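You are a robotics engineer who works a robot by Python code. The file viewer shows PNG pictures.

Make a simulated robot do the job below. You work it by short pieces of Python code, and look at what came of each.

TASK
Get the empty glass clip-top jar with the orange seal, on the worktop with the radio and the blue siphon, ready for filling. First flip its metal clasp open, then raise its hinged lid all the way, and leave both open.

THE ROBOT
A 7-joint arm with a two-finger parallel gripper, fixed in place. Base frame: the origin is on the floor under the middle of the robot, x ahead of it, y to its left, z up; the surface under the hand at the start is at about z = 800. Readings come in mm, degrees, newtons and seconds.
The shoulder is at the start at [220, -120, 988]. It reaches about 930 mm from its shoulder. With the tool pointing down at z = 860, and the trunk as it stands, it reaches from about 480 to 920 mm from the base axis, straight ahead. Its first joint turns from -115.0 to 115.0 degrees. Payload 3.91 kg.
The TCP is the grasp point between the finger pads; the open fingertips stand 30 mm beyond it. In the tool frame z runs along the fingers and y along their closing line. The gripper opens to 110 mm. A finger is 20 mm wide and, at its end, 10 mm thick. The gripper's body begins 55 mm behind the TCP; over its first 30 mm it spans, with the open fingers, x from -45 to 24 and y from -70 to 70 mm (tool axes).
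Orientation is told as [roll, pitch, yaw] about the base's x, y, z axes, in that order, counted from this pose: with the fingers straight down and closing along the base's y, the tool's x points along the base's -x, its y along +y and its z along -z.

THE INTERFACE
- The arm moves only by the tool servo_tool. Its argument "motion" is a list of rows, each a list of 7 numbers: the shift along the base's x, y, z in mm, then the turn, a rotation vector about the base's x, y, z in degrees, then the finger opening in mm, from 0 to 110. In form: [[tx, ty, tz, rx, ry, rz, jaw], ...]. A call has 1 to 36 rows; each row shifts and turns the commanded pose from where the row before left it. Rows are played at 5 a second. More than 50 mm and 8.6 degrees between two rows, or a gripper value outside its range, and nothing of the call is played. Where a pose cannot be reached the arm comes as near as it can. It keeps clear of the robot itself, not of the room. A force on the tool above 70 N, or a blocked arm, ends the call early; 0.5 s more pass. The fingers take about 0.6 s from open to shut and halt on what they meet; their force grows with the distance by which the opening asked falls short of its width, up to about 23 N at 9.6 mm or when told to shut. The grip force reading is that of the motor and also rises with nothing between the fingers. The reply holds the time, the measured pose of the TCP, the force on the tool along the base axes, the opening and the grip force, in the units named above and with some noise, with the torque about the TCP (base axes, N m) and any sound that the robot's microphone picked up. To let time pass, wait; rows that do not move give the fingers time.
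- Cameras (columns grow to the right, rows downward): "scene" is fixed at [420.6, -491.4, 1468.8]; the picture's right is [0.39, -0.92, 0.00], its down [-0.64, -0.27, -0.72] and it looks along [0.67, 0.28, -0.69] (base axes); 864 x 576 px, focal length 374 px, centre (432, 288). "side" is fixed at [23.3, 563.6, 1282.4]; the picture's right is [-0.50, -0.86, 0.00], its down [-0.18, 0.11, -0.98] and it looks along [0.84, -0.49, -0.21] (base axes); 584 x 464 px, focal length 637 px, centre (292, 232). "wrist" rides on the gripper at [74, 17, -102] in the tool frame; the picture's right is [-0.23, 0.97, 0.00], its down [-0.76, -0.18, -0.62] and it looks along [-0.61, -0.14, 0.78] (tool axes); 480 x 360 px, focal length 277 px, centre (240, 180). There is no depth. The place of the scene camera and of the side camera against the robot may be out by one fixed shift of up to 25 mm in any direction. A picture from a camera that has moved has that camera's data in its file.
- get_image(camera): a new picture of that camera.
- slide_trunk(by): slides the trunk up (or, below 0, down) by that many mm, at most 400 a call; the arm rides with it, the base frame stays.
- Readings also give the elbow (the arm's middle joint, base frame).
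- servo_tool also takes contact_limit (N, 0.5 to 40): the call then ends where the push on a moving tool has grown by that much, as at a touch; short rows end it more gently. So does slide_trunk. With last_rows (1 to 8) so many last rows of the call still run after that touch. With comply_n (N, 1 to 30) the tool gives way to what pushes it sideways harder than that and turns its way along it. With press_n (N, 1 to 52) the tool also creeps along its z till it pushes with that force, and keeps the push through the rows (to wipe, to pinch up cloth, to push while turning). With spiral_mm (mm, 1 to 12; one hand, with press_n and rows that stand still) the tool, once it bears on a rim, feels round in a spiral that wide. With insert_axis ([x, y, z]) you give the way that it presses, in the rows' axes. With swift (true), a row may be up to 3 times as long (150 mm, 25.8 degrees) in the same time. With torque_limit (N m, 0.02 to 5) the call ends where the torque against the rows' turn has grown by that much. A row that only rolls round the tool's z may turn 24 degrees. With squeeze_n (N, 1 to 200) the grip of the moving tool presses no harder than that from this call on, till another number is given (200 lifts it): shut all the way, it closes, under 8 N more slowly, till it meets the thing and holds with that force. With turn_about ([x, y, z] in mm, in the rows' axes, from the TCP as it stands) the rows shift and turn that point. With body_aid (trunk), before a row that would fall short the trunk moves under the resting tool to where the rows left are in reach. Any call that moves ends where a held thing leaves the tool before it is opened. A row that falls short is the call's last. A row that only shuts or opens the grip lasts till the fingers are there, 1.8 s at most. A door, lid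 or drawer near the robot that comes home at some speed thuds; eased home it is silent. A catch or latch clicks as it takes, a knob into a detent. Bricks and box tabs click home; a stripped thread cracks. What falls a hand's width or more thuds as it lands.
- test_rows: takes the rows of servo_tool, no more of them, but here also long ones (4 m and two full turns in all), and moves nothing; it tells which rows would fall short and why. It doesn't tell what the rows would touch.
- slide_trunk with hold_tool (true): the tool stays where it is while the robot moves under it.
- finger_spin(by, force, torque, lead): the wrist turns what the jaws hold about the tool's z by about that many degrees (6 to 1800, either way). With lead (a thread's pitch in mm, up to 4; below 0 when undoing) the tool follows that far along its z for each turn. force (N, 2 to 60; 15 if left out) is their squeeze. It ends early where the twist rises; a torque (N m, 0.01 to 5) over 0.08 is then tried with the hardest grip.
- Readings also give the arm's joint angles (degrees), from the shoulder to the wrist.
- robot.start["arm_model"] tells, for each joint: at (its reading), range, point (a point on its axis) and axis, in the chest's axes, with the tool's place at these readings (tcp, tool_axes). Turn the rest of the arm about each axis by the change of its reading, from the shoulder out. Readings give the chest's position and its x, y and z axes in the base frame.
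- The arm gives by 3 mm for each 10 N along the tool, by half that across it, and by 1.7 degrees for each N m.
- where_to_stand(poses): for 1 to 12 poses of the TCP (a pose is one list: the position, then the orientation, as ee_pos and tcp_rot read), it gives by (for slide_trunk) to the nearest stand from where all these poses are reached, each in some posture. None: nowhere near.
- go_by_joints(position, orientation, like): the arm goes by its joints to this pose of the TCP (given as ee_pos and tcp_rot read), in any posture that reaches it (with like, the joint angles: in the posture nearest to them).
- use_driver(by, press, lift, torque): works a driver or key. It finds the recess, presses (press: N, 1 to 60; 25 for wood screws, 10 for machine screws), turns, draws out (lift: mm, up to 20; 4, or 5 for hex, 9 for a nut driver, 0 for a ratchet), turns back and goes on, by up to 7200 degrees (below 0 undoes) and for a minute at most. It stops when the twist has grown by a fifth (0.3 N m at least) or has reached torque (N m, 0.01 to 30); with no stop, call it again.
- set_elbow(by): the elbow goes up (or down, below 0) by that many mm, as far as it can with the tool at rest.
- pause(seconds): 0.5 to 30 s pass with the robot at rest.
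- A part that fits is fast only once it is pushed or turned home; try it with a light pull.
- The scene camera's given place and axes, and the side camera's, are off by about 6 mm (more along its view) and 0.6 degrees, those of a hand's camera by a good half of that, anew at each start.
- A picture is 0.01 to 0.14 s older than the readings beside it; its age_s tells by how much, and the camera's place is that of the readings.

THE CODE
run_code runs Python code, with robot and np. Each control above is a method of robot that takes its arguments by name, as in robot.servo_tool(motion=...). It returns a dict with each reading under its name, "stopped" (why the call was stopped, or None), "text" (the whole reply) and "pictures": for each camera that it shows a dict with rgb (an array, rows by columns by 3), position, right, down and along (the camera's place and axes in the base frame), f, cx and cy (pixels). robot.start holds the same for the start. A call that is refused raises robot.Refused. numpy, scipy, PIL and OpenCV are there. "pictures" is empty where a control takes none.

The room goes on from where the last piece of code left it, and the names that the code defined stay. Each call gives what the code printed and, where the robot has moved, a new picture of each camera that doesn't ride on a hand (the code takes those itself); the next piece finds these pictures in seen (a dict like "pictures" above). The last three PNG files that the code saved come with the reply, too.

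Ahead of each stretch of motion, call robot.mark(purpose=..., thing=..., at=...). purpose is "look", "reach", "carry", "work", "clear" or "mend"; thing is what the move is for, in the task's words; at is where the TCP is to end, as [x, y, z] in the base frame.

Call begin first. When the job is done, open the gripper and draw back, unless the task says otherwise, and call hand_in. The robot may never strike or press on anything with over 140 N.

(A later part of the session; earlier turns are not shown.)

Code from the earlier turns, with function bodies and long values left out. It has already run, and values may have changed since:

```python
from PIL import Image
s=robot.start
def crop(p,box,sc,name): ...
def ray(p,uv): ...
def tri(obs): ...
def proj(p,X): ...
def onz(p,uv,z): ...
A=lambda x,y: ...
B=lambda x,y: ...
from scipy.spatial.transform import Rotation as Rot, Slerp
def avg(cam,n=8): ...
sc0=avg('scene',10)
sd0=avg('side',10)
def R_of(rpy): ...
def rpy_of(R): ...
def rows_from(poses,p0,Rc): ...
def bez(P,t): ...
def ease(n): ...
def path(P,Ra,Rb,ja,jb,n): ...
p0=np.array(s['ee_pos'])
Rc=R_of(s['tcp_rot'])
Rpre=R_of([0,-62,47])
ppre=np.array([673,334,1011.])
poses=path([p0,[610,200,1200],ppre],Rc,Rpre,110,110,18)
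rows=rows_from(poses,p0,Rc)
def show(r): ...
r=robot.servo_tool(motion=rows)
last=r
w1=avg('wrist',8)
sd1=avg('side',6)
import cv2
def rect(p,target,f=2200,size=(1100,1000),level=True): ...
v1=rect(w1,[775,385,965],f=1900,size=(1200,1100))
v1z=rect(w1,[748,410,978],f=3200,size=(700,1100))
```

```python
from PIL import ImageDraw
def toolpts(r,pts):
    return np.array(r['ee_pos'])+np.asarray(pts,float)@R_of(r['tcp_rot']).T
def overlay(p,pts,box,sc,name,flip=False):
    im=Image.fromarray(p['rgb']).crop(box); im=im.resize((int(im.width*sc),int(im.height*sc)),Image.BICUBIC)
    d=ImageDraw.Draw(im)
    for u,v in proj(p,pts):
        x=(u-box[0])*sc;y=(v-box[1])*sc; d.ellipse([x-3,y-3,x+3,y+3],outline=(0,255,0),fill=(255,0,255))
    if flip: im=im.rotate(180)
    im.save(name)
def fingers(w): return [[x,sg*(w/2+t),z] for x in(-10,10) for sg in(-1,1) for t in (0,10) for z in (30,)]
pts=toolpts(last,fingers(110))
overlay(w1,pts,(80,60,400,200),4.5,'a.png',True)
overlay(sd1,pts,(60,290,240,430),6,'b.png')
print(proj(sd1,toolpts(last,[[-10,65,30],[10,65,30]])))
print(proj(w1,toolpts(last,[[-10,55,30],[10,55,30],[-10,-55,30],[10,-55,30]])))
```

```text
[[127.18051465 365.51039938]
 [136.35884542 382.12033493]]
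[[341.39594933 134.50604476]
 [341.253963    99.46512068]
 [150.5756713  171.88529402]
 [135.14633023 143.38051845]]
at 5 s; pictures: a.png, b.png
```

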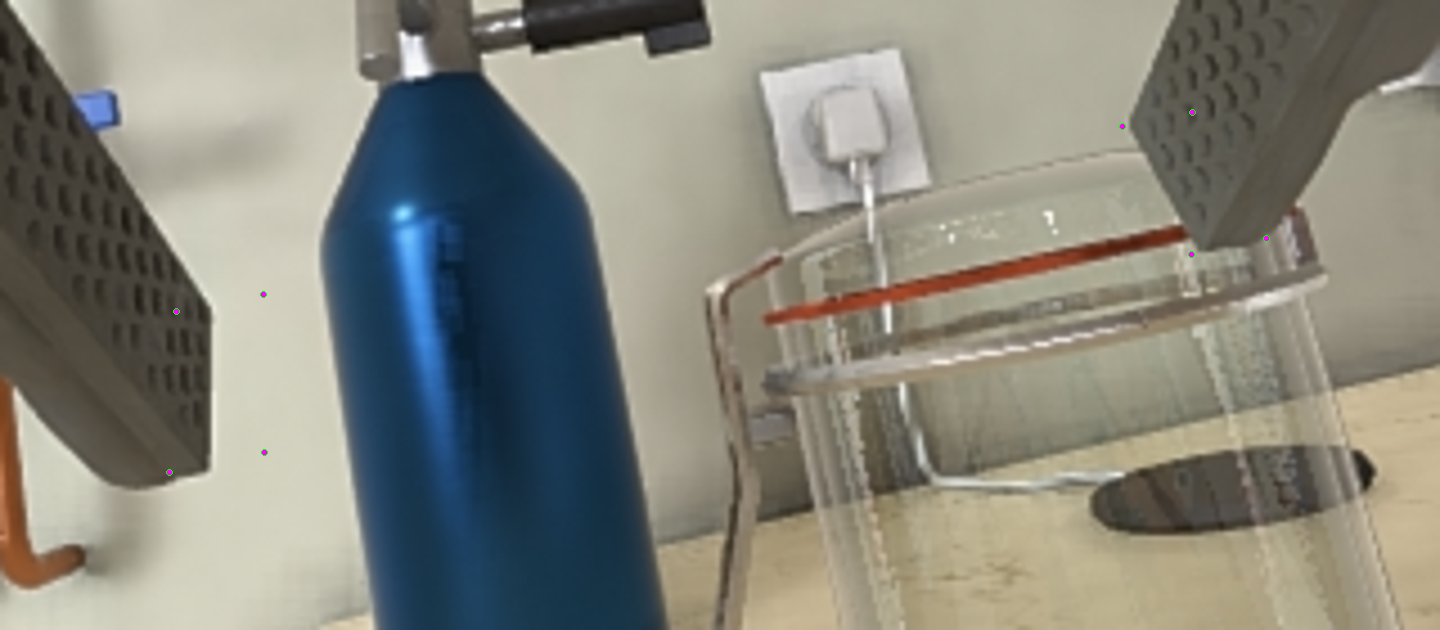

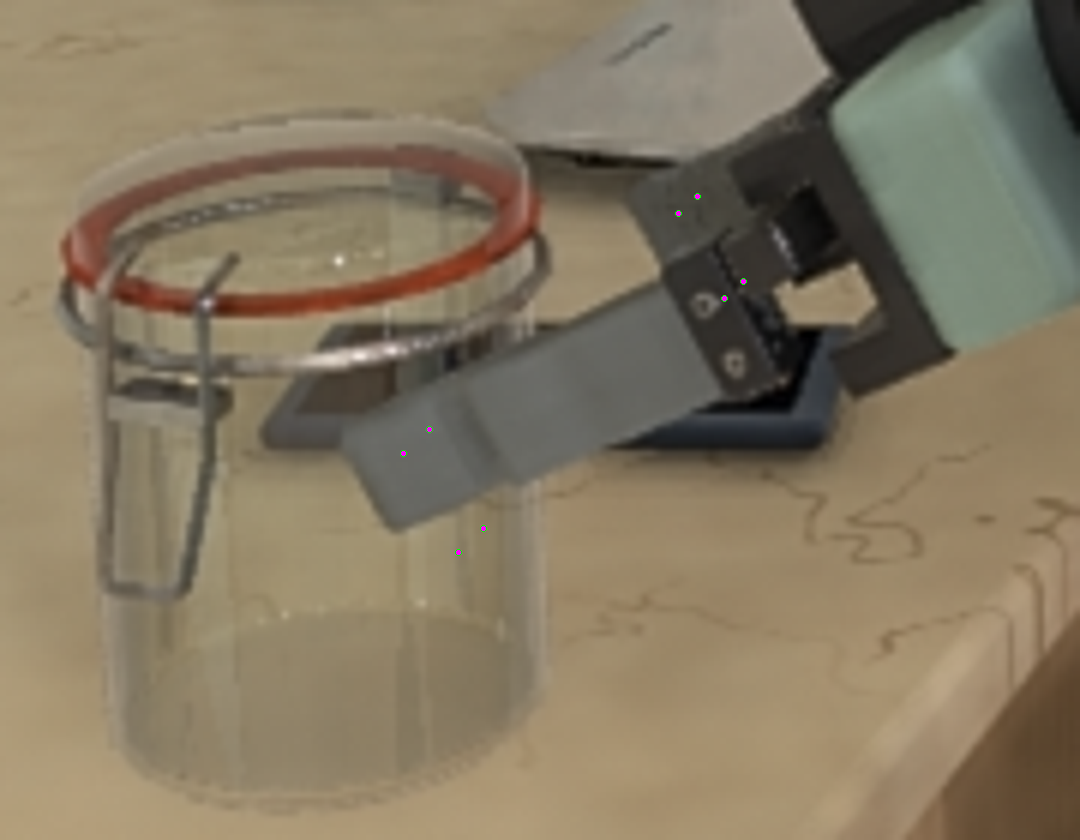

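```python
def gridcrop(p,box,sc,step=10):
    im=Image.fromarray(p['rgb']).crop(box); im=im.resize((int(im.width*sc),int(im.height*sc)),Image.BICUBIC)
    d=ImageDraw.Draw(im)
    for u in range((box[0]//step+1)*step,box[2],step):
        d.line([((u-box[0])*sc,0),((u-box[0])*sc,8)],fill=(0,255,0)); d.text(((u-box[0])*sc+2,8),str(u),fill=(0,255,0))
    for v in range((box[1]//step+1)*step,box[3],step):
        d.line([(0,(v-box[1])*sc),(8,(v-box[1])*sc)],fill=(0,255,0)); d.text((10,(v-box[1])*sc-5),str(v),fill=(0,255,0))
    for u in range((box[0]//step+1)*step,box[2],step):
        for v in range((box[1]//step+1)*step,box[3],step):
            x,y=(u-box[0])*sc,(v-box[1])*sc; d.point([(x,y),(x+1,y),(x-1,y),(x,y+1),(x,y-1)],fill=(0,255,0))
    return im
gridcrop(w1,(20,120,170,280),7).save('a.png')
gridcrop(w1,(330,80,480,230),7).save('b.png')
gridcrop(w1,(180,40,280,170),9).save('c.png')
```

```text
at 5 s; pictures: a.png, b.png, c.png
```

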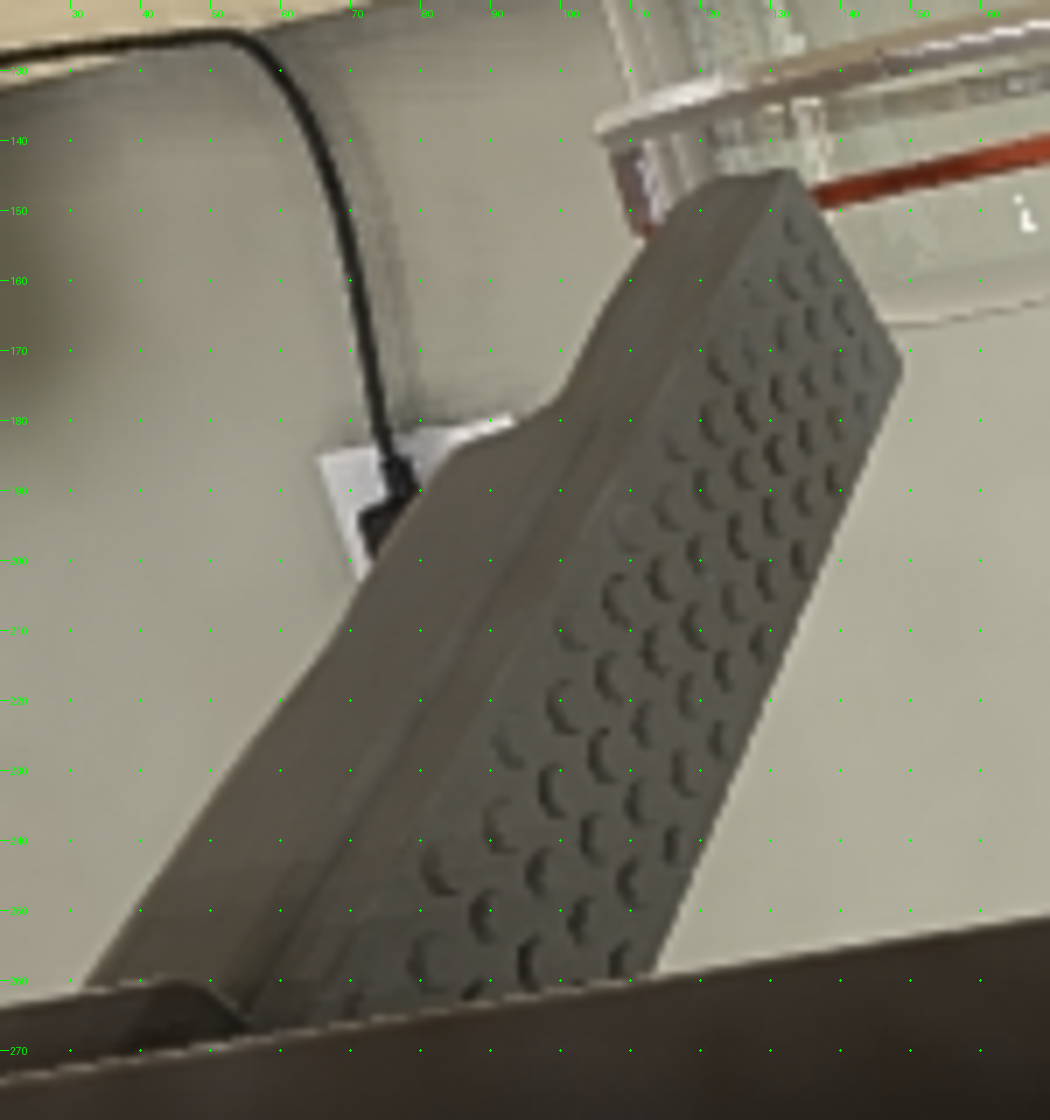

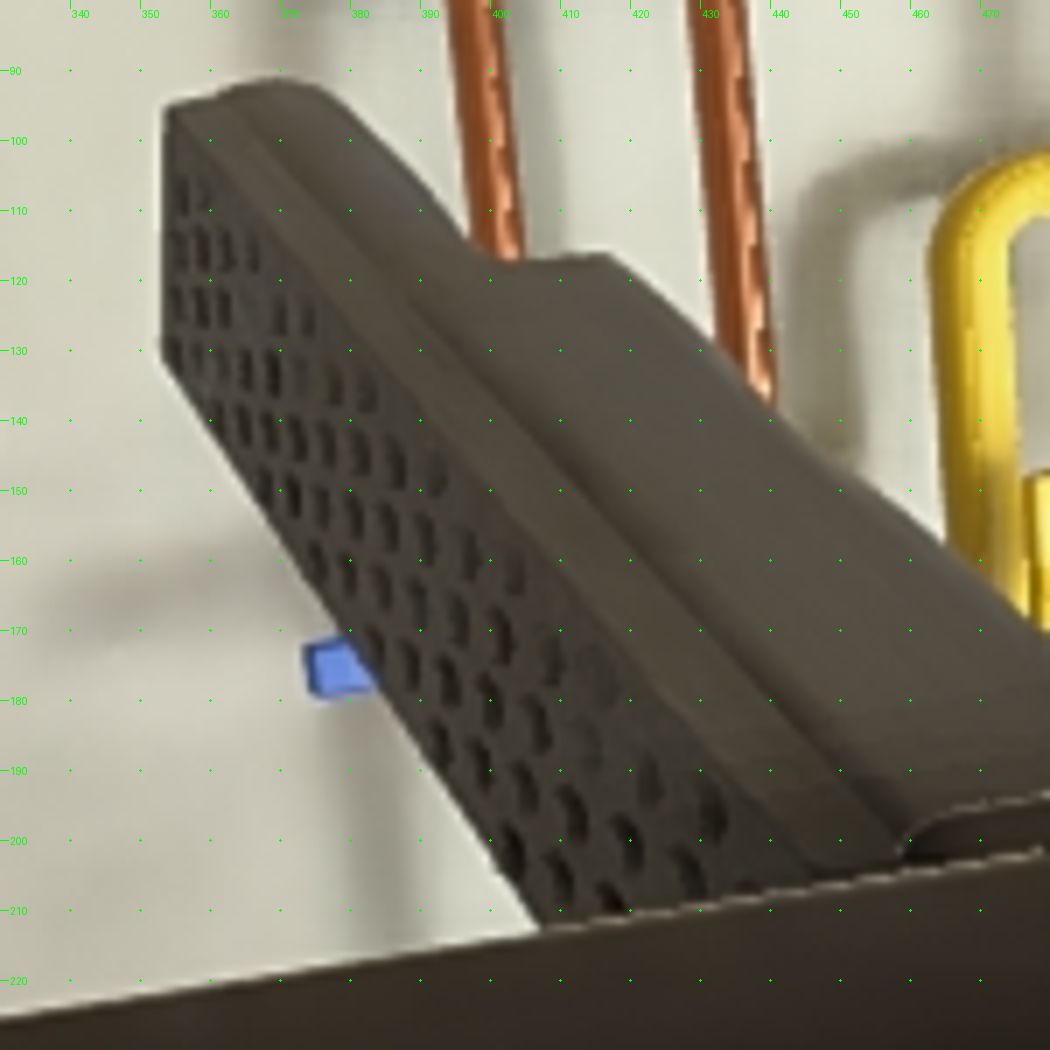

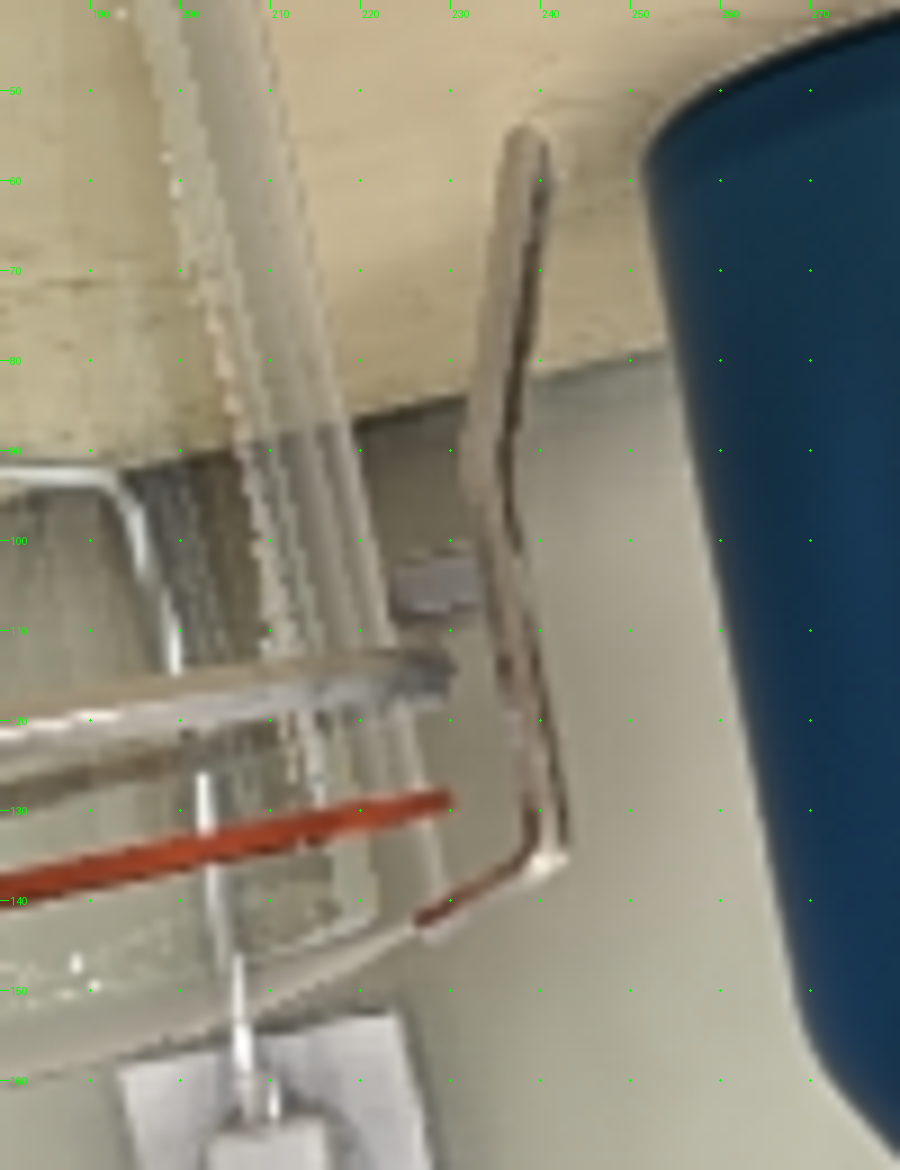

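```python
from scipy.optimize import least_squares
def adj(p,dp,dr):
    Q=Rot.from_rotvec(dr,degrees=True).as_matrix()
    q=dict(p); q['position']=np.array(p['position'])+dp
    for k in('right','down','along'): q[k]=Q@p[k]
    return q
def adjw(p,r,x):
    Rt=R_of(r['tcp_rot']); return adj(p,Rt@x[:3],Rt@x[3:6])
r1=last
names=['cx','cy','az','zs','rs','rt','zt','rc','zc','re','ze','hwc','hwt','rr','zr','hw','z1','z2']
init=dict(cx=792,cy=368,az=137,zs=995,rs=50,rt=68,zt=942,rc=58,zc=1002,re=45,ze=1006,hwc=10,hwt=8,rr=52,zr=985,hw=9.5,z1=-20,z2=-20)
def J(g,r_,t,z):
    e=np.array([np.cos(np.radians(g['az'])),np.sin(np.radians(g['az'])),0]);a=np.cross(e,[0,0,1])
    return np.array([g['cx'],g['cy'],0])+e*r_+a*t+[0,0,z]
def tang(p,g,r_,z,side):
    C=J(g,0,0,z);d=C-p['position'];d[2]=0;D=np.linalg.norm(d);d/=D;n=np.cross([0,0,1],d)*side
    s_=r_/D; return C+r_*(n*np.sqrt(1-s_*s_)-d*s_)
def unpack(x):
    sh=x[18:21]
    return adj(sc0,sh+x[0:3],x[3:6]),adj(sd0,sh+x[6:9],x[9:12]),x[12:18],dict(zip(names,x[21:21+len(names)])),x[21+len(names):]
def res(x,verbose=False):
    C,S,wx,g,ex=unpack(x);W=adjw(w1,r1,wx);hw=g['hw']
    T0=lambda q:toolpts(s,q);T1=lambda q:toolpts(r1,q)
    O=[(W,T1([-hw,55,30]),(352.9,130.5),.7),(W,T1([hw,55,30]),(353.4,95.3),.7),(W,T1([-hw,-55,30]),(149,172),.7),(W,T1([hw,-55,30]),(133,144.2),.7),
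    (W,T1([-hw,55,g['z1']]),(407,212.5),1),(W,T1([-hw,-55,g['z2']]),(113.3,259),1),
    (W,J(g,g['rt'],0,g['zt']),(238.3,57.5),.7),(W,J(g,g['rc'],0,g['zc']),(240.6,135.3),.7),(W,J(g,g['re'],0,g['ze']),(227,142.8),.7),
    (W,tang(W,g,g['rs'],g['zs'],1),(230,128.7),.6),(W,tang(W,g,g['rr'],g['zr'],1),(230.5,114.8),.6),(W,tang(W,g,g['rr'],g['zr'],-1),(104.8,138.7),.8),
    (S,J(g,g['rc'],-g['hwc'],g['zc']),(94,340.3),.5),(S,J(g,g['rc'],g['hwc'],g['zc']),(77.5,338.7),.5),
    (S,J(g,g['rt'],-g['hwt'],g['zt']),(90.8,389),.5),(S,J(g,g['rt'],g['hwt'],g['zt']),(78,387.8),.5),
    (S,J(g,g['re'],-g['hwc'],g['ze']),(99.2,332.8),.7),(S,J(g,g['re'],g['hwc'],g['ze']),(82.5,331.3),.7),
    (S,tang(S,g,g['rs'],g['zs'],1),(70.3,332),(.4,1.5)),(S,tang(S,g,g['rs'],g['zs'],-1),(150.2,325.3),(.4,1.5)),
    (S,tang(S,g,g['rr'],g['zr'],1),(69.5,340),(.4,1.5)),(S,tang(S,g,g['rr'],g['zr'],-1),(152,333.5),(.4,1.5)),
    (S,T1([-hw,64,30]),(116.7,362),.7),(S,T1([hw,64,30]),(125.8,378.8),.7),
    (S,T0([-hw,64,30]),(480.4,162.7),.7),(S,T0([hw,55,30]),(495.6,164.2),.7),(S,T0([-hw,-55,30]),(539.4,159.6),.7),(S,T0([hw,-55,30]),(550.3,160.3),.7),
    (C,T0([hw,55,30]),(201.3,251.7),.8),(C,T0([-hw,55,30]),(214.2,243.3),1.2),(C,T0([hw,-64,30]),(287,279.7),1),(C,T0([-hw,-64,30]),(297.2,269.2),1),
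    (C,J(g,g['rt'],-g['hwt'],g['zt']),(104.7,253.1),.7),(C,J(g,g['rt'],g['hwt'],g['zt']),(106.6,248.8),.7),
    (C,J(g,g['rc'],-g['hwc'],g['zc']),(94.4,230.8),.7),(C,J(g,g['rc'],g['hwc'],g['zc']),(96.6,225.3),.7),
    (C,J(g,0,0,g['zs']),(126.7,226),.8),
    (C,ex[0:3],(220.5,194.5),.8),(W,ex[0:3],(126,91.7),.8)]
    out=[]
    for p,X,uv,sg in O:
        e_=proj(p,X)-uv; out+=list(e_/np.array(sg))
        if verbose: print(uv,e_.round(1))
    out+=list(x[0:3]/6)+list(x[3:6]/.5)+list(x[6:9]/6)+list(x[9:12]/.5)+list(x[12:15]/4.5)+list(x[15:18]/.35)+list(x[18:21]/14)+[(hw-9.7)/.4]
    return np.array(out)
x0=np.r_[np.zeros(21),[init[n] for n in names],[1060,450,890]]
sol=least_squares(res,x0);res(sol.x,True)
Cc,Sc,wx,g,ex=unpack(sol.x)
sg=np.sqrt(np.diag(np.linalg.inv(sol.jac.T@sol.jac)))
print(sol.cost,sol.x[:21].round(1));print({n:(round(g[n],1),round(sg[21+i],1)) for i,n in enumerate(names)},ex)
```

```text
(352.9, 130.5) [-0.2  0.7]
(353.4, 95.3) [-0.   0.2]
(149, 172) [0.1 0.2]
(133, 144.2) [ 0.3 -0.6]
(407, 212.5) [ 0.2 -0.1]
(113.3, 259) [-0.5 -0.2]
(238.3, 57.5) [-0.1  0.2]
(240.6, 135.3) [-0.  -0.9]
(227, 142.8) [ 0.3 -0. ]
(230, 128.7) [ 0.5 -0.1]
(230.5, 114.8) [-0.5 -0.1]
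(104.8, 138.7) [-0.2  0.7]
(94, 340.3) [ 0.2 -0.3]
(77.5, 338.7) [ 0.1 -0.4]
(90.8, 389) [-0.3  0.3]
(78, 387.8) [-0.2 -0.2]
(99.2, 332.8) [0.3 0.1]
(82.5, 331.3) [ 0.6 -0.1]
(70.3, 332) [0.2 0.9]
(150.2, 325.3) [-0.2  0. ]
(69.5, 340) [-0.1  1.6]
(152, 333.5) [-0. -0.]
(116.7, 362) [0.2 0.8]
(125.8, 378.8) [-0.2 -0. ]
(480.4, 162.7) [0.2 0.4]
(495.6, 164.2) [ 0.3 -0.2]
(539.4, 159.6) [-0.3 -0.4]
(550.3, 160.3) [-0.3 -0. ]
(201.3, 251.7) [0.4 0.3]
(214.2, 243.3) [ 0.3 -0.5]
(287, 279.7) [-0.9 -0. ]
(297.2, 269.2) [ 0.1 -0.3]
(104.7, 253.1) [0.4 0. ]
(106.6, 248.8) [ 0.1 -0.1]
(94.4, 230.8) [-0.4  0.4]
(96.6, 225.3) [-0.4  0.3]
(126.7, 226) [ 0.3 -0.8]
(220.5, 194.5) [0.1 0.2]
(126, 91.7) [0.1 0.1]
13.755640280046238 [  1.4   3.6  -1.   -0.4   0.    0.1  -0.8  -4.7  -1.   -0.3  -0.3   0.
  -4.7  -3.7   7.5  -0.2  -0.    0.2   3.4  -6.3 -10.8]
{'cx': (np.float64(791.8), np.float64(1.3)), 'cy': (np.float64(368.0), np.float64(0.7)), 'az': (np.float64(135.1), np.float64(0.5)), 'zs': (np.float64(991.7), np.float64(0.6)), 'rs': (np.float64(47.8), np.float64(0.4)), 'rt': (np.float64(65.0), np.float64(0.7)), 'zt': (np.float64(940.8), np.float64(0.7)), 'rc': (np.float64(55.0), np.float64(0.6)), 'zc': (np.float64(997.9), np.float64(0.5)), 're': (np.float64(43.1), np.float64(0.6)), 'ze': (np.float64(1002.3), np.float64(0.6)), 'hwc': (np.float64(10.9), np.float64(0.4)), 'hwt': (np.float64(8.4), np.float64(0.5)), 'rr': (np.float64(49.7), np.float64(0.4)), 'zr': (np.float64(980.7), np.float64(0.6)), 'hw': (np.float64(9.5), np.float64(0.1)), 'z1': (np.float64(-27.0), np.float64(0.5)), 'z2': (np.float64(-27.0), np.float64(0.6))} [1090.93416849  456.33576445  886.46774904]
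at 5 s; pictures: none, as the robot has not moved
```

```python
W1=adjw(w1,r1,wx)
def onplane(p,uv,P,n):
    o,d=ray(p,uv); return o+d*((P-o)@n)/(d@n)
Rt=R_of(r1['tcp_rot']);pt=np.array(r1['ee_pos'])
for uv in [(353.4,95.3),(368,91),(376,93),(398,116),(402,117.5),(416.5,116),(445,144),(475,168),(133,144.2),(121,145.5),(100,177),(85,184),(65,214),(32,261)]:
    print(uv,((onplane(W1,uv,pt+Rt[:,0]*9.5,Rt[:,0])-pt)@Rt).round(1))
az=np.radians(g['az']);E=np.array([np.cos(az),np.sin(az),0]);Aa=np.cross(E,[0,0,1]);Z=np.array([0,0,1.]);C0=np.array([g['cx'],g['cy'],0])
def tojar(X): X=np.asarray(X)-C0; return np.stack([X@E,X@Aa,X[...,2]],-1)
def fromjar(r_,t,z): return C0+r_*E+t*Aa+z*Z
print('jar plane')
for n,uv in dict(tipend=(238.3,54),tip_in=(235.8,58),tip_out=(241.2,59),bend_in=(231,90),bend_out=(237.3,90),wall=(213.5,60),wall2=(223.5,110),br1=(233,101),br2=(233.5,108),hingeA=(107,142),hingeB=(111,154),lidtop=(229,144.5)).items():
    print(n,tojar(onplane(W1,uv,C0,Aa)).round(1))
print('tcp',tojar(pt),'cam',tojar(W1['position']))
for sgn in(1,-1):
    rr=[[0,0,0,*(sgn*8*Rt[:,2]),110]]*30
    print(sgn,robot.test_rows(motion=[list(map(float,q)) for q in rr])['text'])
print('edge',[tojar(onz(Cc,uv,882)).round() for uv in [(2,333),(100,310),(300,262)]],'bottom',tojar(tri([(Cc,A(582,598)),(Sc,B(390,710))])[0]))
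print('hinge',tojar(tri([(Cc,A(592,295)),(Sc,B(485,187))])[0]))
```

```text
(353.4, 95.3) [ 9.5 55.  30.1]
(368, 91) [ 9.5 61.9 31.2]
(376, 93) [ 9.5 64.  27.5]
(398, 116) [ 9.5 63.5  4.4]
(402, 117.5) [ 9.5 64.2  2.7]
(416.5, 116) [ 9.5 68.9  1.7]
(445, 144) [  9.5  68.  -18. ]
(475, 168) [  9.5  68.7 -31.2]
(133, 144.2) [  9.5 -54.9  29.3]
(121, 145.5) [  9.5 -62.2  30.8]
(100, 177) [  9.5 -62.8   4.3]
(85, 184) [  9.5 -68.7   1.1]
(65, 214) [  9.5 -68.5 -17.3]
(32, 261) [  9.5 -68.9 -38.7]
jar plane
tipend [ 65.7   0.  938.2]
tip_in [ 63.2   0.  940.6]
tip_out [ 67.1   0.  942.2]
bend_in [ 54.7  -0.  962.8]
bend_out [ 59.5  -0.  963.9]
wall [ 46.1  -0.  938.3]
wall2 [ 45.6   0.  976.4]
br1 [ 54.5  -0.  971.3]
br2 [ 53.7   0.  976.6]
hingeA [-55.9   0.  981.5]
hingeB [-55.4  -0.  991.8]
lidtop [  44.2    0.  1003.9]
tcp [  60.27452528 -109.65984732 1012.6       ] cam [  71.08942163 -225.03623788  995.30569712]
1 every row is in reach
-1 would fall short: row 30 (row 30: the arm would meet the robot's body; short by 1.0 mm and 7.0 degrees; another posture of the arm reaches the last pose; with body_aid the robot looks for a place from which the rows are in reach)
edge [array([ 248., -123.,  882.]), array([  84., -124.,  882.]), array([-321., -120.,  882.])] bottom [ 3.10151123e-01 -6.70655969e-01  8.81700000e+02]
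hinge [-4.98262580e+01  5.74528114e-01  9.85100000e+02]
at 5 s; pictures: scene, side
```

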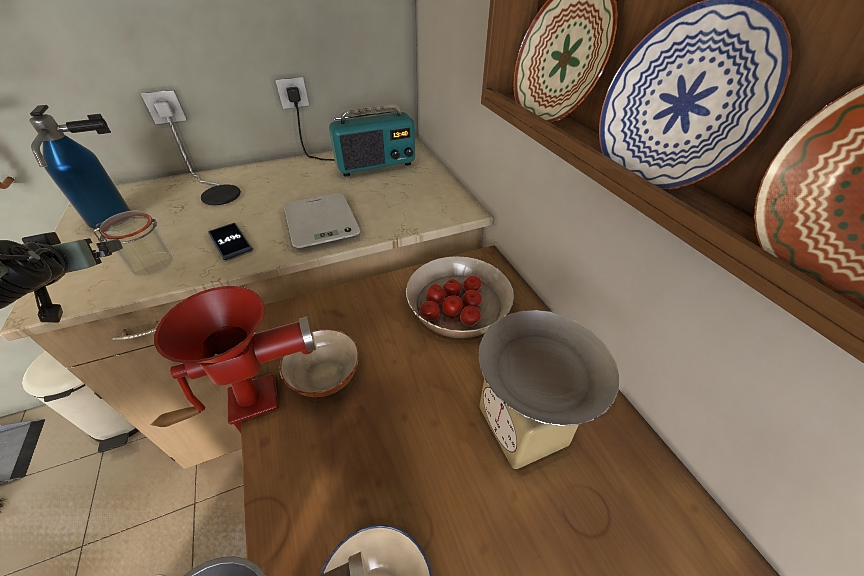

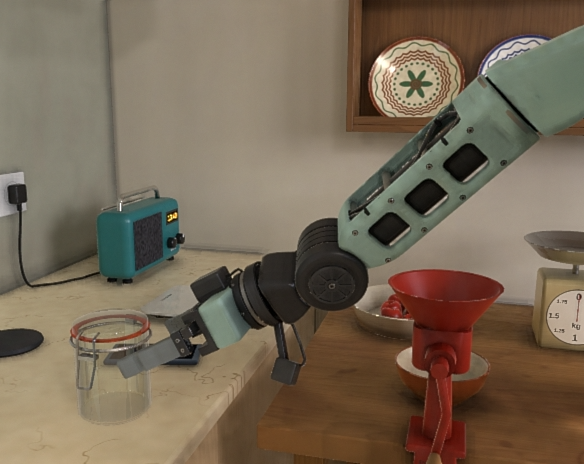

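```python
def Rtool(p,roll=0,yo=-3):
    p=np.radians(p); z=np.cos(p)*Aa-np.sin(p)*Z; y=E; x=np.cross(y,z)
    return Rot.from_rotvec(Aa*roll,degrees=True).as_matrix()@Rot.from_rotvec(Z*yo,degrees=True).as_matrix()@np.c_[x,y,z]
def tcp_for(R,toolpt,X): return np.asarray(X)-R@np.asarray(toolpt,float)
Rin=Rtool(22); w=24
p_in=tcp_for(Rin,[0,-w/2,30],fromjar(58.2,3,932.9))
p_pre=p_in-27*Rin[:,2]
print(tojar(p_in),tojar(p_pre),rpy_of(Rin))
pcmd=ppre.copy();Rcmd=Rpre.copy()
pc=np.array(last['ee_pos']);Rc=R_of(last['tcp_rot'])
poses=path([pc,p_pre-55*Rin[:,2],p_pre],Rc,Rin,w,w,10)
for q in poses: print(tojar(q[0]+q[1]@[-10,-w/2-10,30]).round(1))
rows=rows_from(poses,pc,Rc)
print(robot.test_rows(motion=rows)['text'])
robot.mark(purpose='reach',thing='metal clasp of the clip-top jar',at=p_in.round(1).tolist())
r=robot.servo_tool(motion=rows); show(r); last=r2=r
print('tcp',tojar(r['ee_pos']),'want',tojar(p_pre))
w2=avg('wrist',8); sd2=avg('side',6)
W2=adjw(w2,r2,wx)
v=rect(W2,fromjar(58,0,965),f=1500,size=(1000,1000)); Image.fromarray(v['rgb']).save('a.png')
jp=[J(g,g['rt'],t*g['hwt'],g['zt']) for t in(-1,1)]+[J(g,g['rc'],t*g['hwc'],g['zc']) for t in(-1,1)]+[J(g,g['re'],t*g['hwc'],g['ze']) for t in(-1,1)]+[tang(W2,g,g['rs'],g['zs'],sg_) for sg_ in(1,-1)]
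overlay(W2,np.r_[jp,toolpts(r2,fingers(r2['grip_width']))],(40,60,340,280),4.5,'b.png',True)
crop(sd2,(60,290,240,430),6,'c.png')
```

```text
[ 71.63930603 -24.14936396 944.1381978 ] [ 72.94948247 -49.14901986 954.25257582] [  0.         -68.          42.11236132]
[  41.   -76.4 1002.9]
[ 43.2 -74.1 996.9]
[ 45.3 -70.4 990. ]
[ 47.3 -65.2 982.7]
[ 48.8 -58.5 975.6]
[ 49.8 -50.6 969. ]
[ 50.2 -41.9 963.3]
[ 50.1 -33.  958.5]
[ 49.8 -25.  954.8]
[ 49.3 -18.8 952.3]
every row is in reach
{'stopped': None, 'clock': 7.3, 'ee_pos': [705.7, 384.4, 950.9], 'tcp_rot': [0.3, -68.0, 41.9], 'ft_force': [0.0, 0.3, -1.0], 'torque': [-0.02, -0.03, 0.0], 'grip_width': 23.7, 'grip_force': 0.0, 'joint angles': [-62.3, 39.7, -20.1, 102.1, -1.7, -27.7, 14.9], 'elbow': [358.6, 114.8, 1259.1]}
  > joints allow a turn about the tool's z of: [300.0, -310.0]
tcp [ 72.60088016 -49.10721752 950.9       ] want [ 72.94948247 -49.14901986 954.25257582]
at 7 s; pictures: scene, side, a.png, b.png, c.png
```

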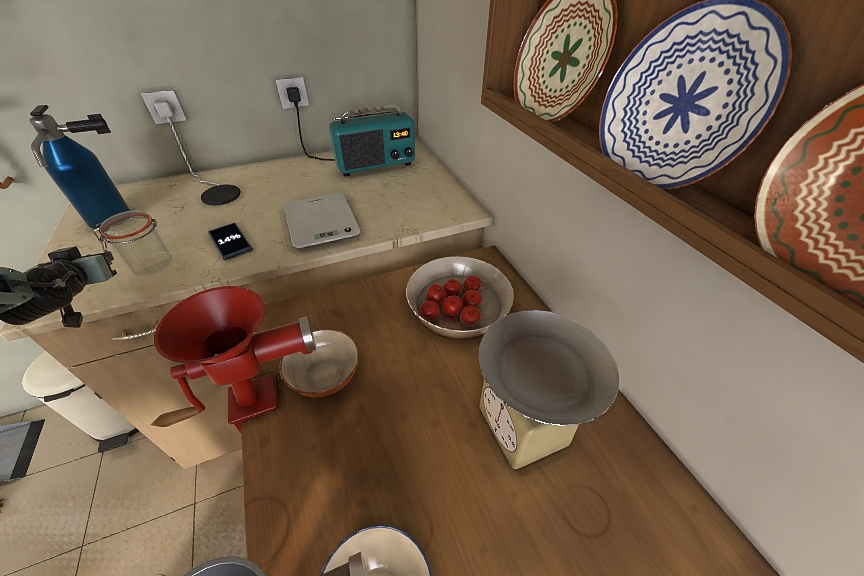

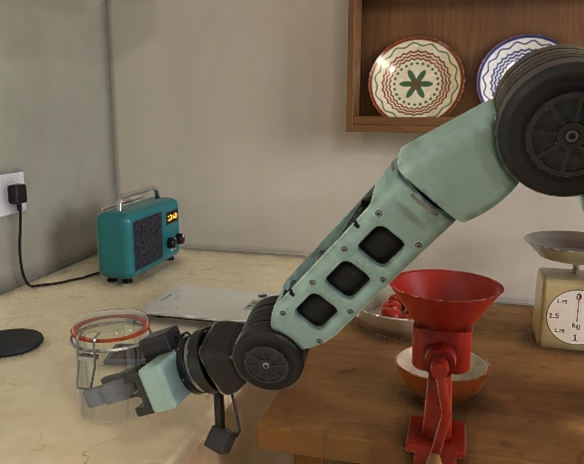

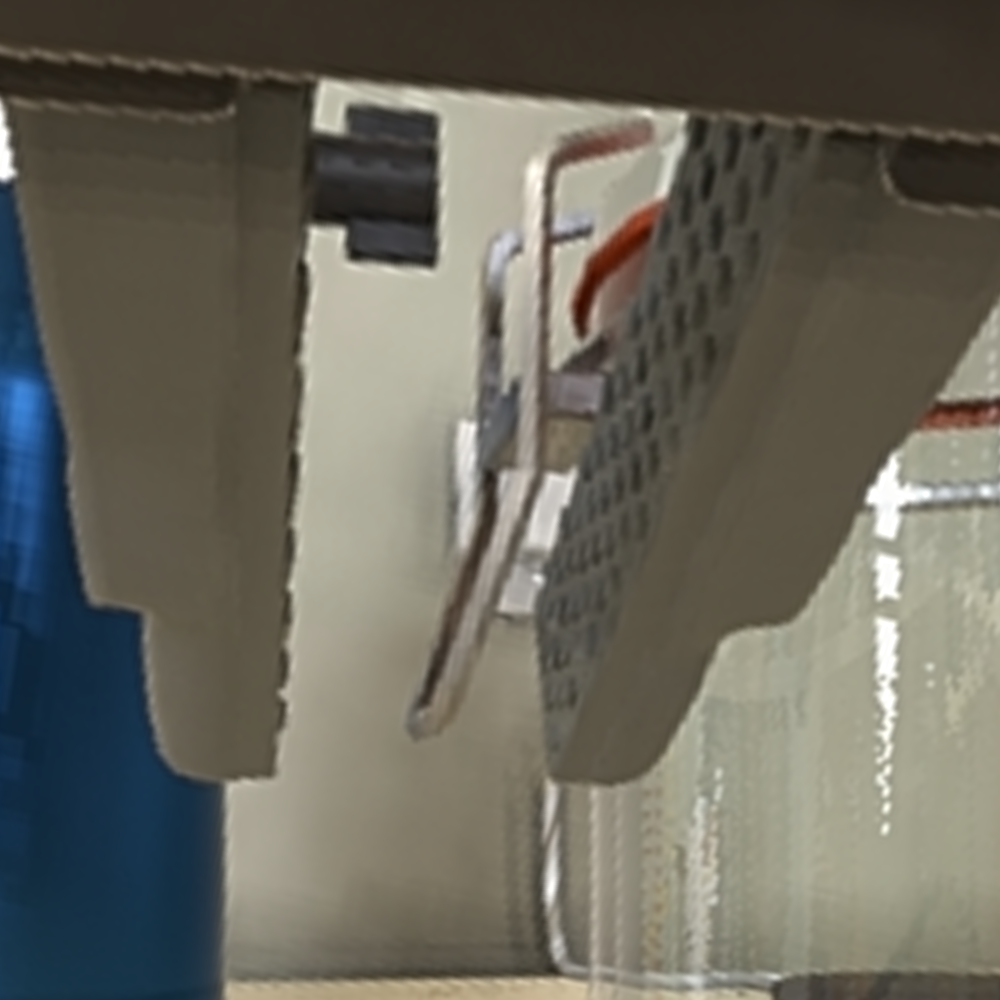

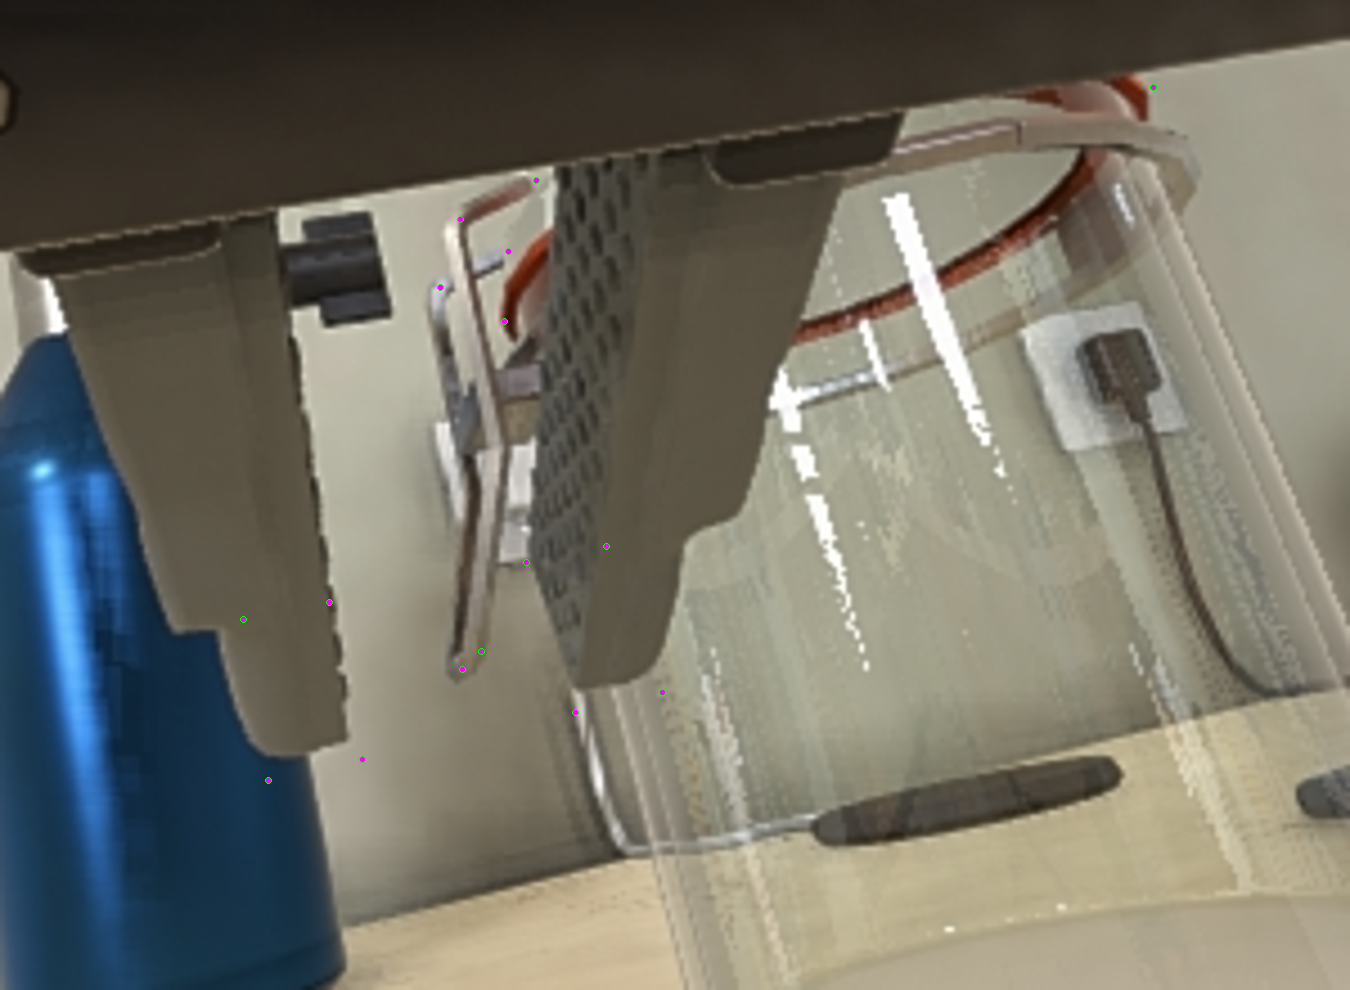

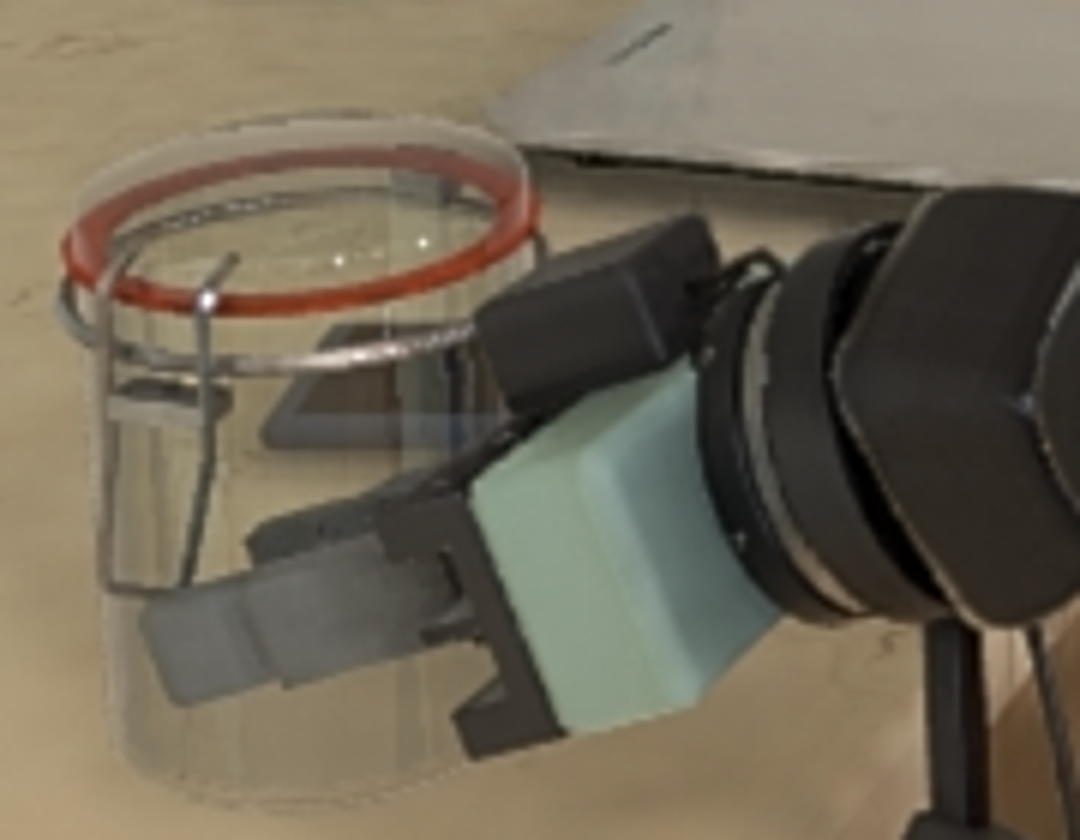

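```python
gridcrop(W2,(190,100,300,250),7).save('a.png')
for i in range(5):
    q=robot.get_image(camera='wrist')['pictures']['wrist']; print(q['position'],q['along'])
Rt2=R_of(r2['tcp_rot']);print('cam in tool',(w2['position']-np.array(r2['ee_pos']))@Rt2,(w1['position']-np.array(r1['ee_pos']))@Rt, (s['pictures']['wrist']['position']-np.array(s['ee_pos']))@R_of(s['tcp_rot']))
print(r2['text'])
```

```text
[602.9 317.2 922.4] [0.8022 0.5336 0.2679]
[602.9 317.2 922.4] [0.8022 0.5336 0.2679]
[602.9 317.2 922.4] [0.8022 0.5336 0.2679]
[602.9 317.2 922.4] [0.8022 0.5336 0.2679]
[602.9 317.2 922.4] [0.8022 0.5336 0.2679]
cam in tool [  71.89957333   19.16862421 -101.77890352] [  73.71207708   18.38147261 -101.06191744] [  74.9038013    15.29300279 -101.1962678 ]
clock: 7.3
ee_pos: [705.7, 384.4, 950.9]
tcp_rot: [0.3, -68.0, 41.9]
ft_force: [0.0, 0.3, -1.0]
torque: [-0.02, -0.03, 0.0]
grip_width: 23.7
grip_force: 0.0
joint angles: [-62.3, 39.7, -20.1, 102.1, -1.7, -27.7, 14.9]
elbow: [358.6, 114.8, 1259.1]
joints allow a turn about the tool's z of: [300.0, -310.0]
trunk travel left (down, up): [-563.0, 427.0]
chest position: [221.0, 0.1, 988.4]
chest axes: [[1.0, 0.0, -0.0009], [0.0, 1.0, -0.0001], [0.0009, 0.0001, 1.0]]
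at 7 s; pictures: a.png
```

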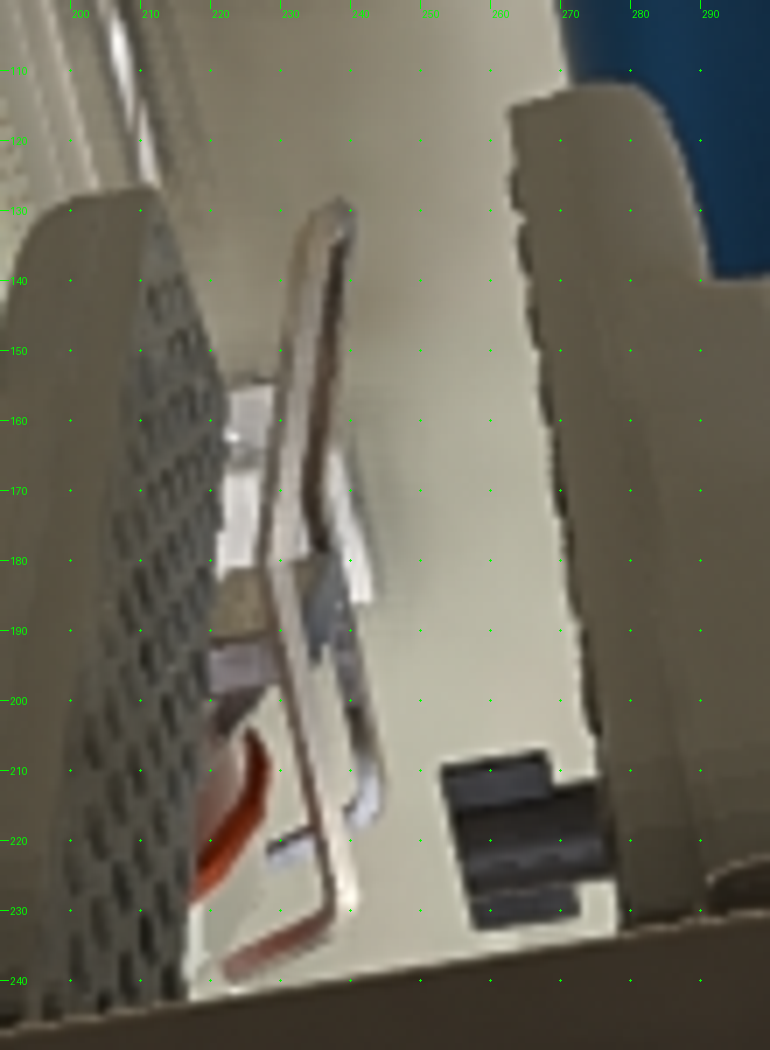

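```python
# nominal mount
Mr=np.array([-0.2272,0.9739,0]);Mr/=np.linalg.norm(Mr)
Ma=np.array([-0.6076,-0.1417,0.7815]);Ma-=Mr*(Ma@Mr);Ma/=np.linalg.norm(Ma);Md=np.cross(Ma,Mr)
M=np.c_[Mr,Md,Ma];Mp=np.array([73.7,17.2,-101.6])
def pose_cam(p):
    Rc_=np.c_[p['right'],p['down'],p['along']];R=Rot.from_matrix(Rc_@M.T).as_matrix();return p['position']-R@Mp,R
def pose_avg(r,p):
    a,Ra=pose_cam(p);b,Rb=np.array(r['ee_pos']),R_of(r['tcp_rot'])
    return (a+b)/2,Rot.from_matrix([Ra,Rb]).mean().as_matrix()
for r_,p_ in((s,s['pictures']['wrist']),(r1,w1),(r2,w2)):
    a,Ra=pose_cam(p_);print(a.round(1),rpy_of(Ra).round(2),r_['ee_pos'],r_['tcp_rot'])
def camat(pp,R,wx,img=None):
    Q=R@Rot.from_rotvec(wx[3:6],degrees=True).as_matrix()@M
    return dict(position=pp+R@(Mp+wx[:3]),right=Q[:,0],down=Q[:,1],along=Q[:,2],f=276.8,cx=240.,cy=180.,rgb=img)
P0=pose_avg(s,s['pictures']['wrist']);P1=pose_avg(r1,w1);P2=pose_avg(r2,w2)
def pert(P,d): return P[0]+d[:3],Rot.from_rotvec(d[3:6],degrees=True).as_matrix()@P[1]
nn=len(names)
def res2(x,verbose=False):
    C,S,wx,g,ex=unpack(x);hw=g['hw']
    d1,d2=ex[3:9],ex[9:15];dw,tz=ex[15],30+ex[16]
    Q1,Q2=pert(P1,d1),pert(P2,d2)
    W=camat(*Q1,wx);V=camat(*Q2,wx)
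    T0=lambda q:P0[0]+P0[1]@np.array(q);T1=lambda q:Q1[0]+Q1[1]@np.array(q);T2=lambda q:Q2[0]+Q2[1]@np.array(q)
    y=55+dw;y2=11.9+dw
    O=[(W,T1([-hw,y,tz]),(352.9,130.5),.7),(W,T1([hw,y,tz]),(353.4,95.3),.7),(W,T1([-hw,-y,tz]),(149,172),.7),(W,T1([hw,-y,tz]),(133,144.2),.7),
    (W,T1([-hw,y,g['z1']]),(407,212.5),1),(W,T1([-hw,-y,g['z2']]),(113.3,259),1),
    (V,T2([hw,y2,tz]),(262.7,115.2),.7),(V,T2([hw,-y2,tz]),(211.6,126.3),.7),(V,T2([-hw,-y2,tz]),(222.5,157),(.7,2)),
    (V,J(g,g['rc'],-g['hwc'],g['zc']),(238.7,230.5),.7),(V,J(g,g['rc'],g['hwc'],g['zc']),(242.5,215),.7),
    (V,J(g,g['re'],-g['hwc'],g['ze']),(221.8,239.3),.7),(V,J(g,g['re'],g['hwc'],g['ze']),(228,222),.7),
    (V,J(g,g['rt'],-g['hwt'],g['zt']),(234.2,134.5),1),(V,J(g,g['rt'],g['hwt'],g['zt']),(238.5,130.7),.7),
    (V,tang(V,g,g['rs'],g['zs'],1),(228.4,209),(.6,2)),(V,tang(V,g,g['rs'],g['zs'],-1),(85,257),(.8,4)),
    (W,J(g,g['rt'],0,g['zt']),(238.3,57.5),.7),(W,J(g,g['rc'],0,g['zc']),(240.6,135.3),.7),(W,J(g,g['re'],0,g['ze']),(227,142.8),.7),
    (W,tang(W,g,g['rs'],g['zs'],1),(230,128.7),.6),(W,tang(W,g,g['rr'],g['zr'],1),(230.5,114.8),.6),(W,tang(W,g,g['rr'],g['zr'],-1),(104.8,138.7),.8),
    (S,J(g,g['rc'],-g['hwc'],g['zc']),(94,340.3),.5),(S,J(g,g['rc'],g['hwc'],g['zc']),(77.5,338.7),.5),
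    (S,J(g,g['rt'],-g['hwt'],g['zt']),(90.8,389),.5),(S,J(g,g['rt'],g['hwt'],g['zt']),(78,387.8),.5),
    (S,J(g,g['re'],-g['hwc'],g['ze']),(99.2,332.8),.7),(S,J(g,g['re'],g['hwc'],g['ze']),(82.5,331.3),.7),
    (S,tang(S,g,g['rs'],g['zs'],1),(70.3,332),(.4,1.5)),(S,tang(S,g,g['rs'],g['zs'],-1),(150.2,325.3),(.4,1.5)),
    (S,tang(S,g,g['rr'],g['zr'],1),(69.5,340),(.4,1.5)),(S,tang(S,g,g['rr'],g['zr'],-1),(152,333.5),(.4,1.5)),
    (S,T1([-hw,y+9,tz]),(116.7,362),.7),(S,T1([hw,y+9,tz]),(125.8,378.8),.7),
    (S,T2([-hw,y2+9,tz]),(60+136/6,290+612/6),.7),(S,T2([hw,y2+9,tz]),(60+178/6,290+710/6),.7),
    (S,T0([-hw,y+9,tz]),(480.4,162.7),.7),(S,T0([hw,y,tz]),(495.6,164.2),.7),(S,T0([-hw,-y,tz]),(539.4,159.6),.7),(S,T0([hw,-y,tz]),(550.3,160.3),.7),
    (C,T0([hw,y,tz]),(201.3,251.7),.8),(C,T0([-hw,y,tz]),(214.2,243.3),1.2),(C,T0([hw,-y-9,tz]),(287,279.7),1),(C,T0([-hw,-y-9,tz]),(297.2,269.2),1),
    (C,J(g,g['rt'],-g['hwt'],g['zt']),(104.7,253.1),.7),(C,J(g,g['rt'],g['hwt'],g['zt']),(106.6,248.8),.7),
    (C,J(g,g['rc'],-g['hwc'],g['zc']),(94.4,230.8),.7),(C,J(g,g['rc'],g['hwc'],g['zc']),(96.6,225.3),.7),
    (C,J(g,0,0,g['zs']),(126.7,226),.8),
    (C,ex[0:3],(220.5,194.5),.8),(W,ex[0:3],(126,91.7),.8),(V,ex[0:3],(340-966/4.5,280-801/4.5),.8)]
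    out=[]
    for p,X,uv,sg in O:
        e_=proj(p,X)-uv; out+=list(e_/np.array(sg))
        if verbose and np.abs(e_/np.array(sg)).max()>1.3: print(uv,e_.round(1))
    out+=list(x[0:3]/6)+list(x[3:6]/.5)+list(x[6:9]/6)+list(x[9:12]/.5)+list(x[12:15]/4.5)+list(x[15:18]/.35)+list(x[18:21]/14)+[(hw-9.7)/.4]
    out+=list(d1[:3]/.9)+list(d1[3:]/.15)+list(d2[:3]/.9)+list(d2[3:]/.15)+[dw/1.5,ex[16]/1.]
    return np.array(out)
sol2=least_squares(res2,np.r_[sol.x,np.zeros(14)]);res2(sol2.x,True)
Cc,Sc,wx2,g2,ex2=unpack(sol2.x)
print(sol2.cost,sol2.x[:21].round(1));print({n:round(float(g2[n]),1) for n in names},ex2.round(2))
Q2=pert(P2,ex2[9:15]);print('tcp now',tojar(Q2[0]).round(1),'tip',tojar(J(g2,g2['rt'],0,g2['zt'])).round(1),'centre',tojar(J(g2,0,0,g2['zs'])).round(1))
```

```text
[ 642.9 -177.9 1216.8] [0.04 0.03 0.  ] [644.0, -176.4, 1217.2] [-0.1, 0.1, -0.1]
[ 670.9  334.2 1012.2] [ -0.31 -62.05  47.47] [671.7, 332.8, 1012.6] [-0.3, -62.1, 47.3]
[704.9 386.2 952.3] [  0.37 -67.86  41.79] [705.7, 384.4, 950.9] [0.3, -68.0, 41.9]
(240.6, 135.3) [-0.1 -0.9]
15.56305058084757 [ 0.3  0.2  0.1 -0.4  0.   0.  -0.2 -1.5 -1.7 -0.3 -0.2 -0.  -3.5 -2.2
  6.6 -0.4  0.   0.1  0.9 -7.2 -8.9]
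{'cx': 791.8, 'cy': 369.0, 'az': 135.1, 'zs': 991.0, 'rs': 48.0, 'rt': 65.5, 'zt': 939.8, 'rc': 55.4, 'zc': 997.3, 're': 43.6, 'ze': 1001.5, 'hwc': 11.2, 'hwt': 8.4, 'rr': 50.0, 'zr': 979.9, 'hw': 9.6, 'z1': -27.5, 'z2': -27.4} [ 1.09435e+03  4.59430e+02  8.84210e+02  9.00000e-02  2.10000e-01
 -1.50000e-01 -5.00000e-02  4.00000e-02  6.00000e-02  2.60000e-01
  1.10000e-01  3.60000e-01 -1.00000e-02 -4.00000e-02  0.00000e+00
  9.40000e-01  3.40000e-01]
tcp now [ 73.4 -48.5 952. ] tip [6.630e+01 7.000e-01 9.398e+02] centre [8.00e-01 8.00e-01 9.91e+02]
at 7 s; pictures: none, as the robot has not moved
```

```python
g=g2;wx=wx2
az=np.radians(g['az']);E=np.array([np.cos(az),np.sin(az),0]);Aa=np.cross(E,[0,0,1]);C0=np.array([g['cx'],g['cy'],0])
pest=Q2[0].copy();Rest=Q2[1].copy()
def go(poses,**kw):
    global pest,Rest,last
    rows=rows_from(poses,pest,Rest)
    r=robot.servo_tool(motion=rows,**kw);show(r);last=r
    if r['stopped'] is None: pest,Rest=np.array(poses[-1][0]),poses[-1][1]
    else: pest,Rest=np.array(r['ee_pos']),R_of(r['tcp_rot'])
    return r
def look(n=6):
    global Wn,Sn,Cn,Pn
    w_=avg('wrist',n);Pn=pose_avg(last,w_);Wn=camat(*Pn,wx,w_['rgb'])
    Sn=dict(Sc);Sn['rgb']=avg('side',n)['rgb'];Cn=dict(Cc);Cn['rgb']=avg('scene',n)['rgb']
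    print('tcp meas',tojar(Pn[0]).round(1),'cmd',tojar(pest).round(1),'rot err',Rot.from_matrix(Pn[1]@Rest.T).as_rotvec(degrees=True).round(1))
p_in=fromjar(72.7,-24.2,943.1)
robot.mark(purpose='reach',thing='metal clasp of the clip-top jar',at=p_in.round(1).tolist())
r=go(path([pest,p_in],Rest,Rin,24,24,6),contact_limit=2.5)
look()
v=rect(Wn,fromjar(62,0,962),f=1200,size=(1000,1000)); Image.fromarray(v['rgb']).save('a.png')
crop(Sn,(60,290,240,430),6,'c.png')
```

```text
{'stopped': None, 'clock': 9.2, 'ee_pos': [723.0, 405.7, 943.1], 'tcp_rot': [0.2, -68.0, 42.1], 'ft_force': [0.8, -1.2, -0.4], 'torque': [0.02, -0.02, -0.01], 'grip_width': 23.9, 'grip_force': 0.4, 'joint angles': [-61.3, 43.3, -19.4, 96.5, -1.4, -25.7, 15.3], 'elbow': [370.1, 127.6, 1239.1]}
  > joints allow a turn about the tool's z of: [310.0, -310.0]
tcp meas [ 74.6 -23.  942.9] cmd [ 72.7 -24.2 943.1] rot err [0.1 0.1 0.1]
at 9 s; pictures: scene, side, a.png, c.png
```

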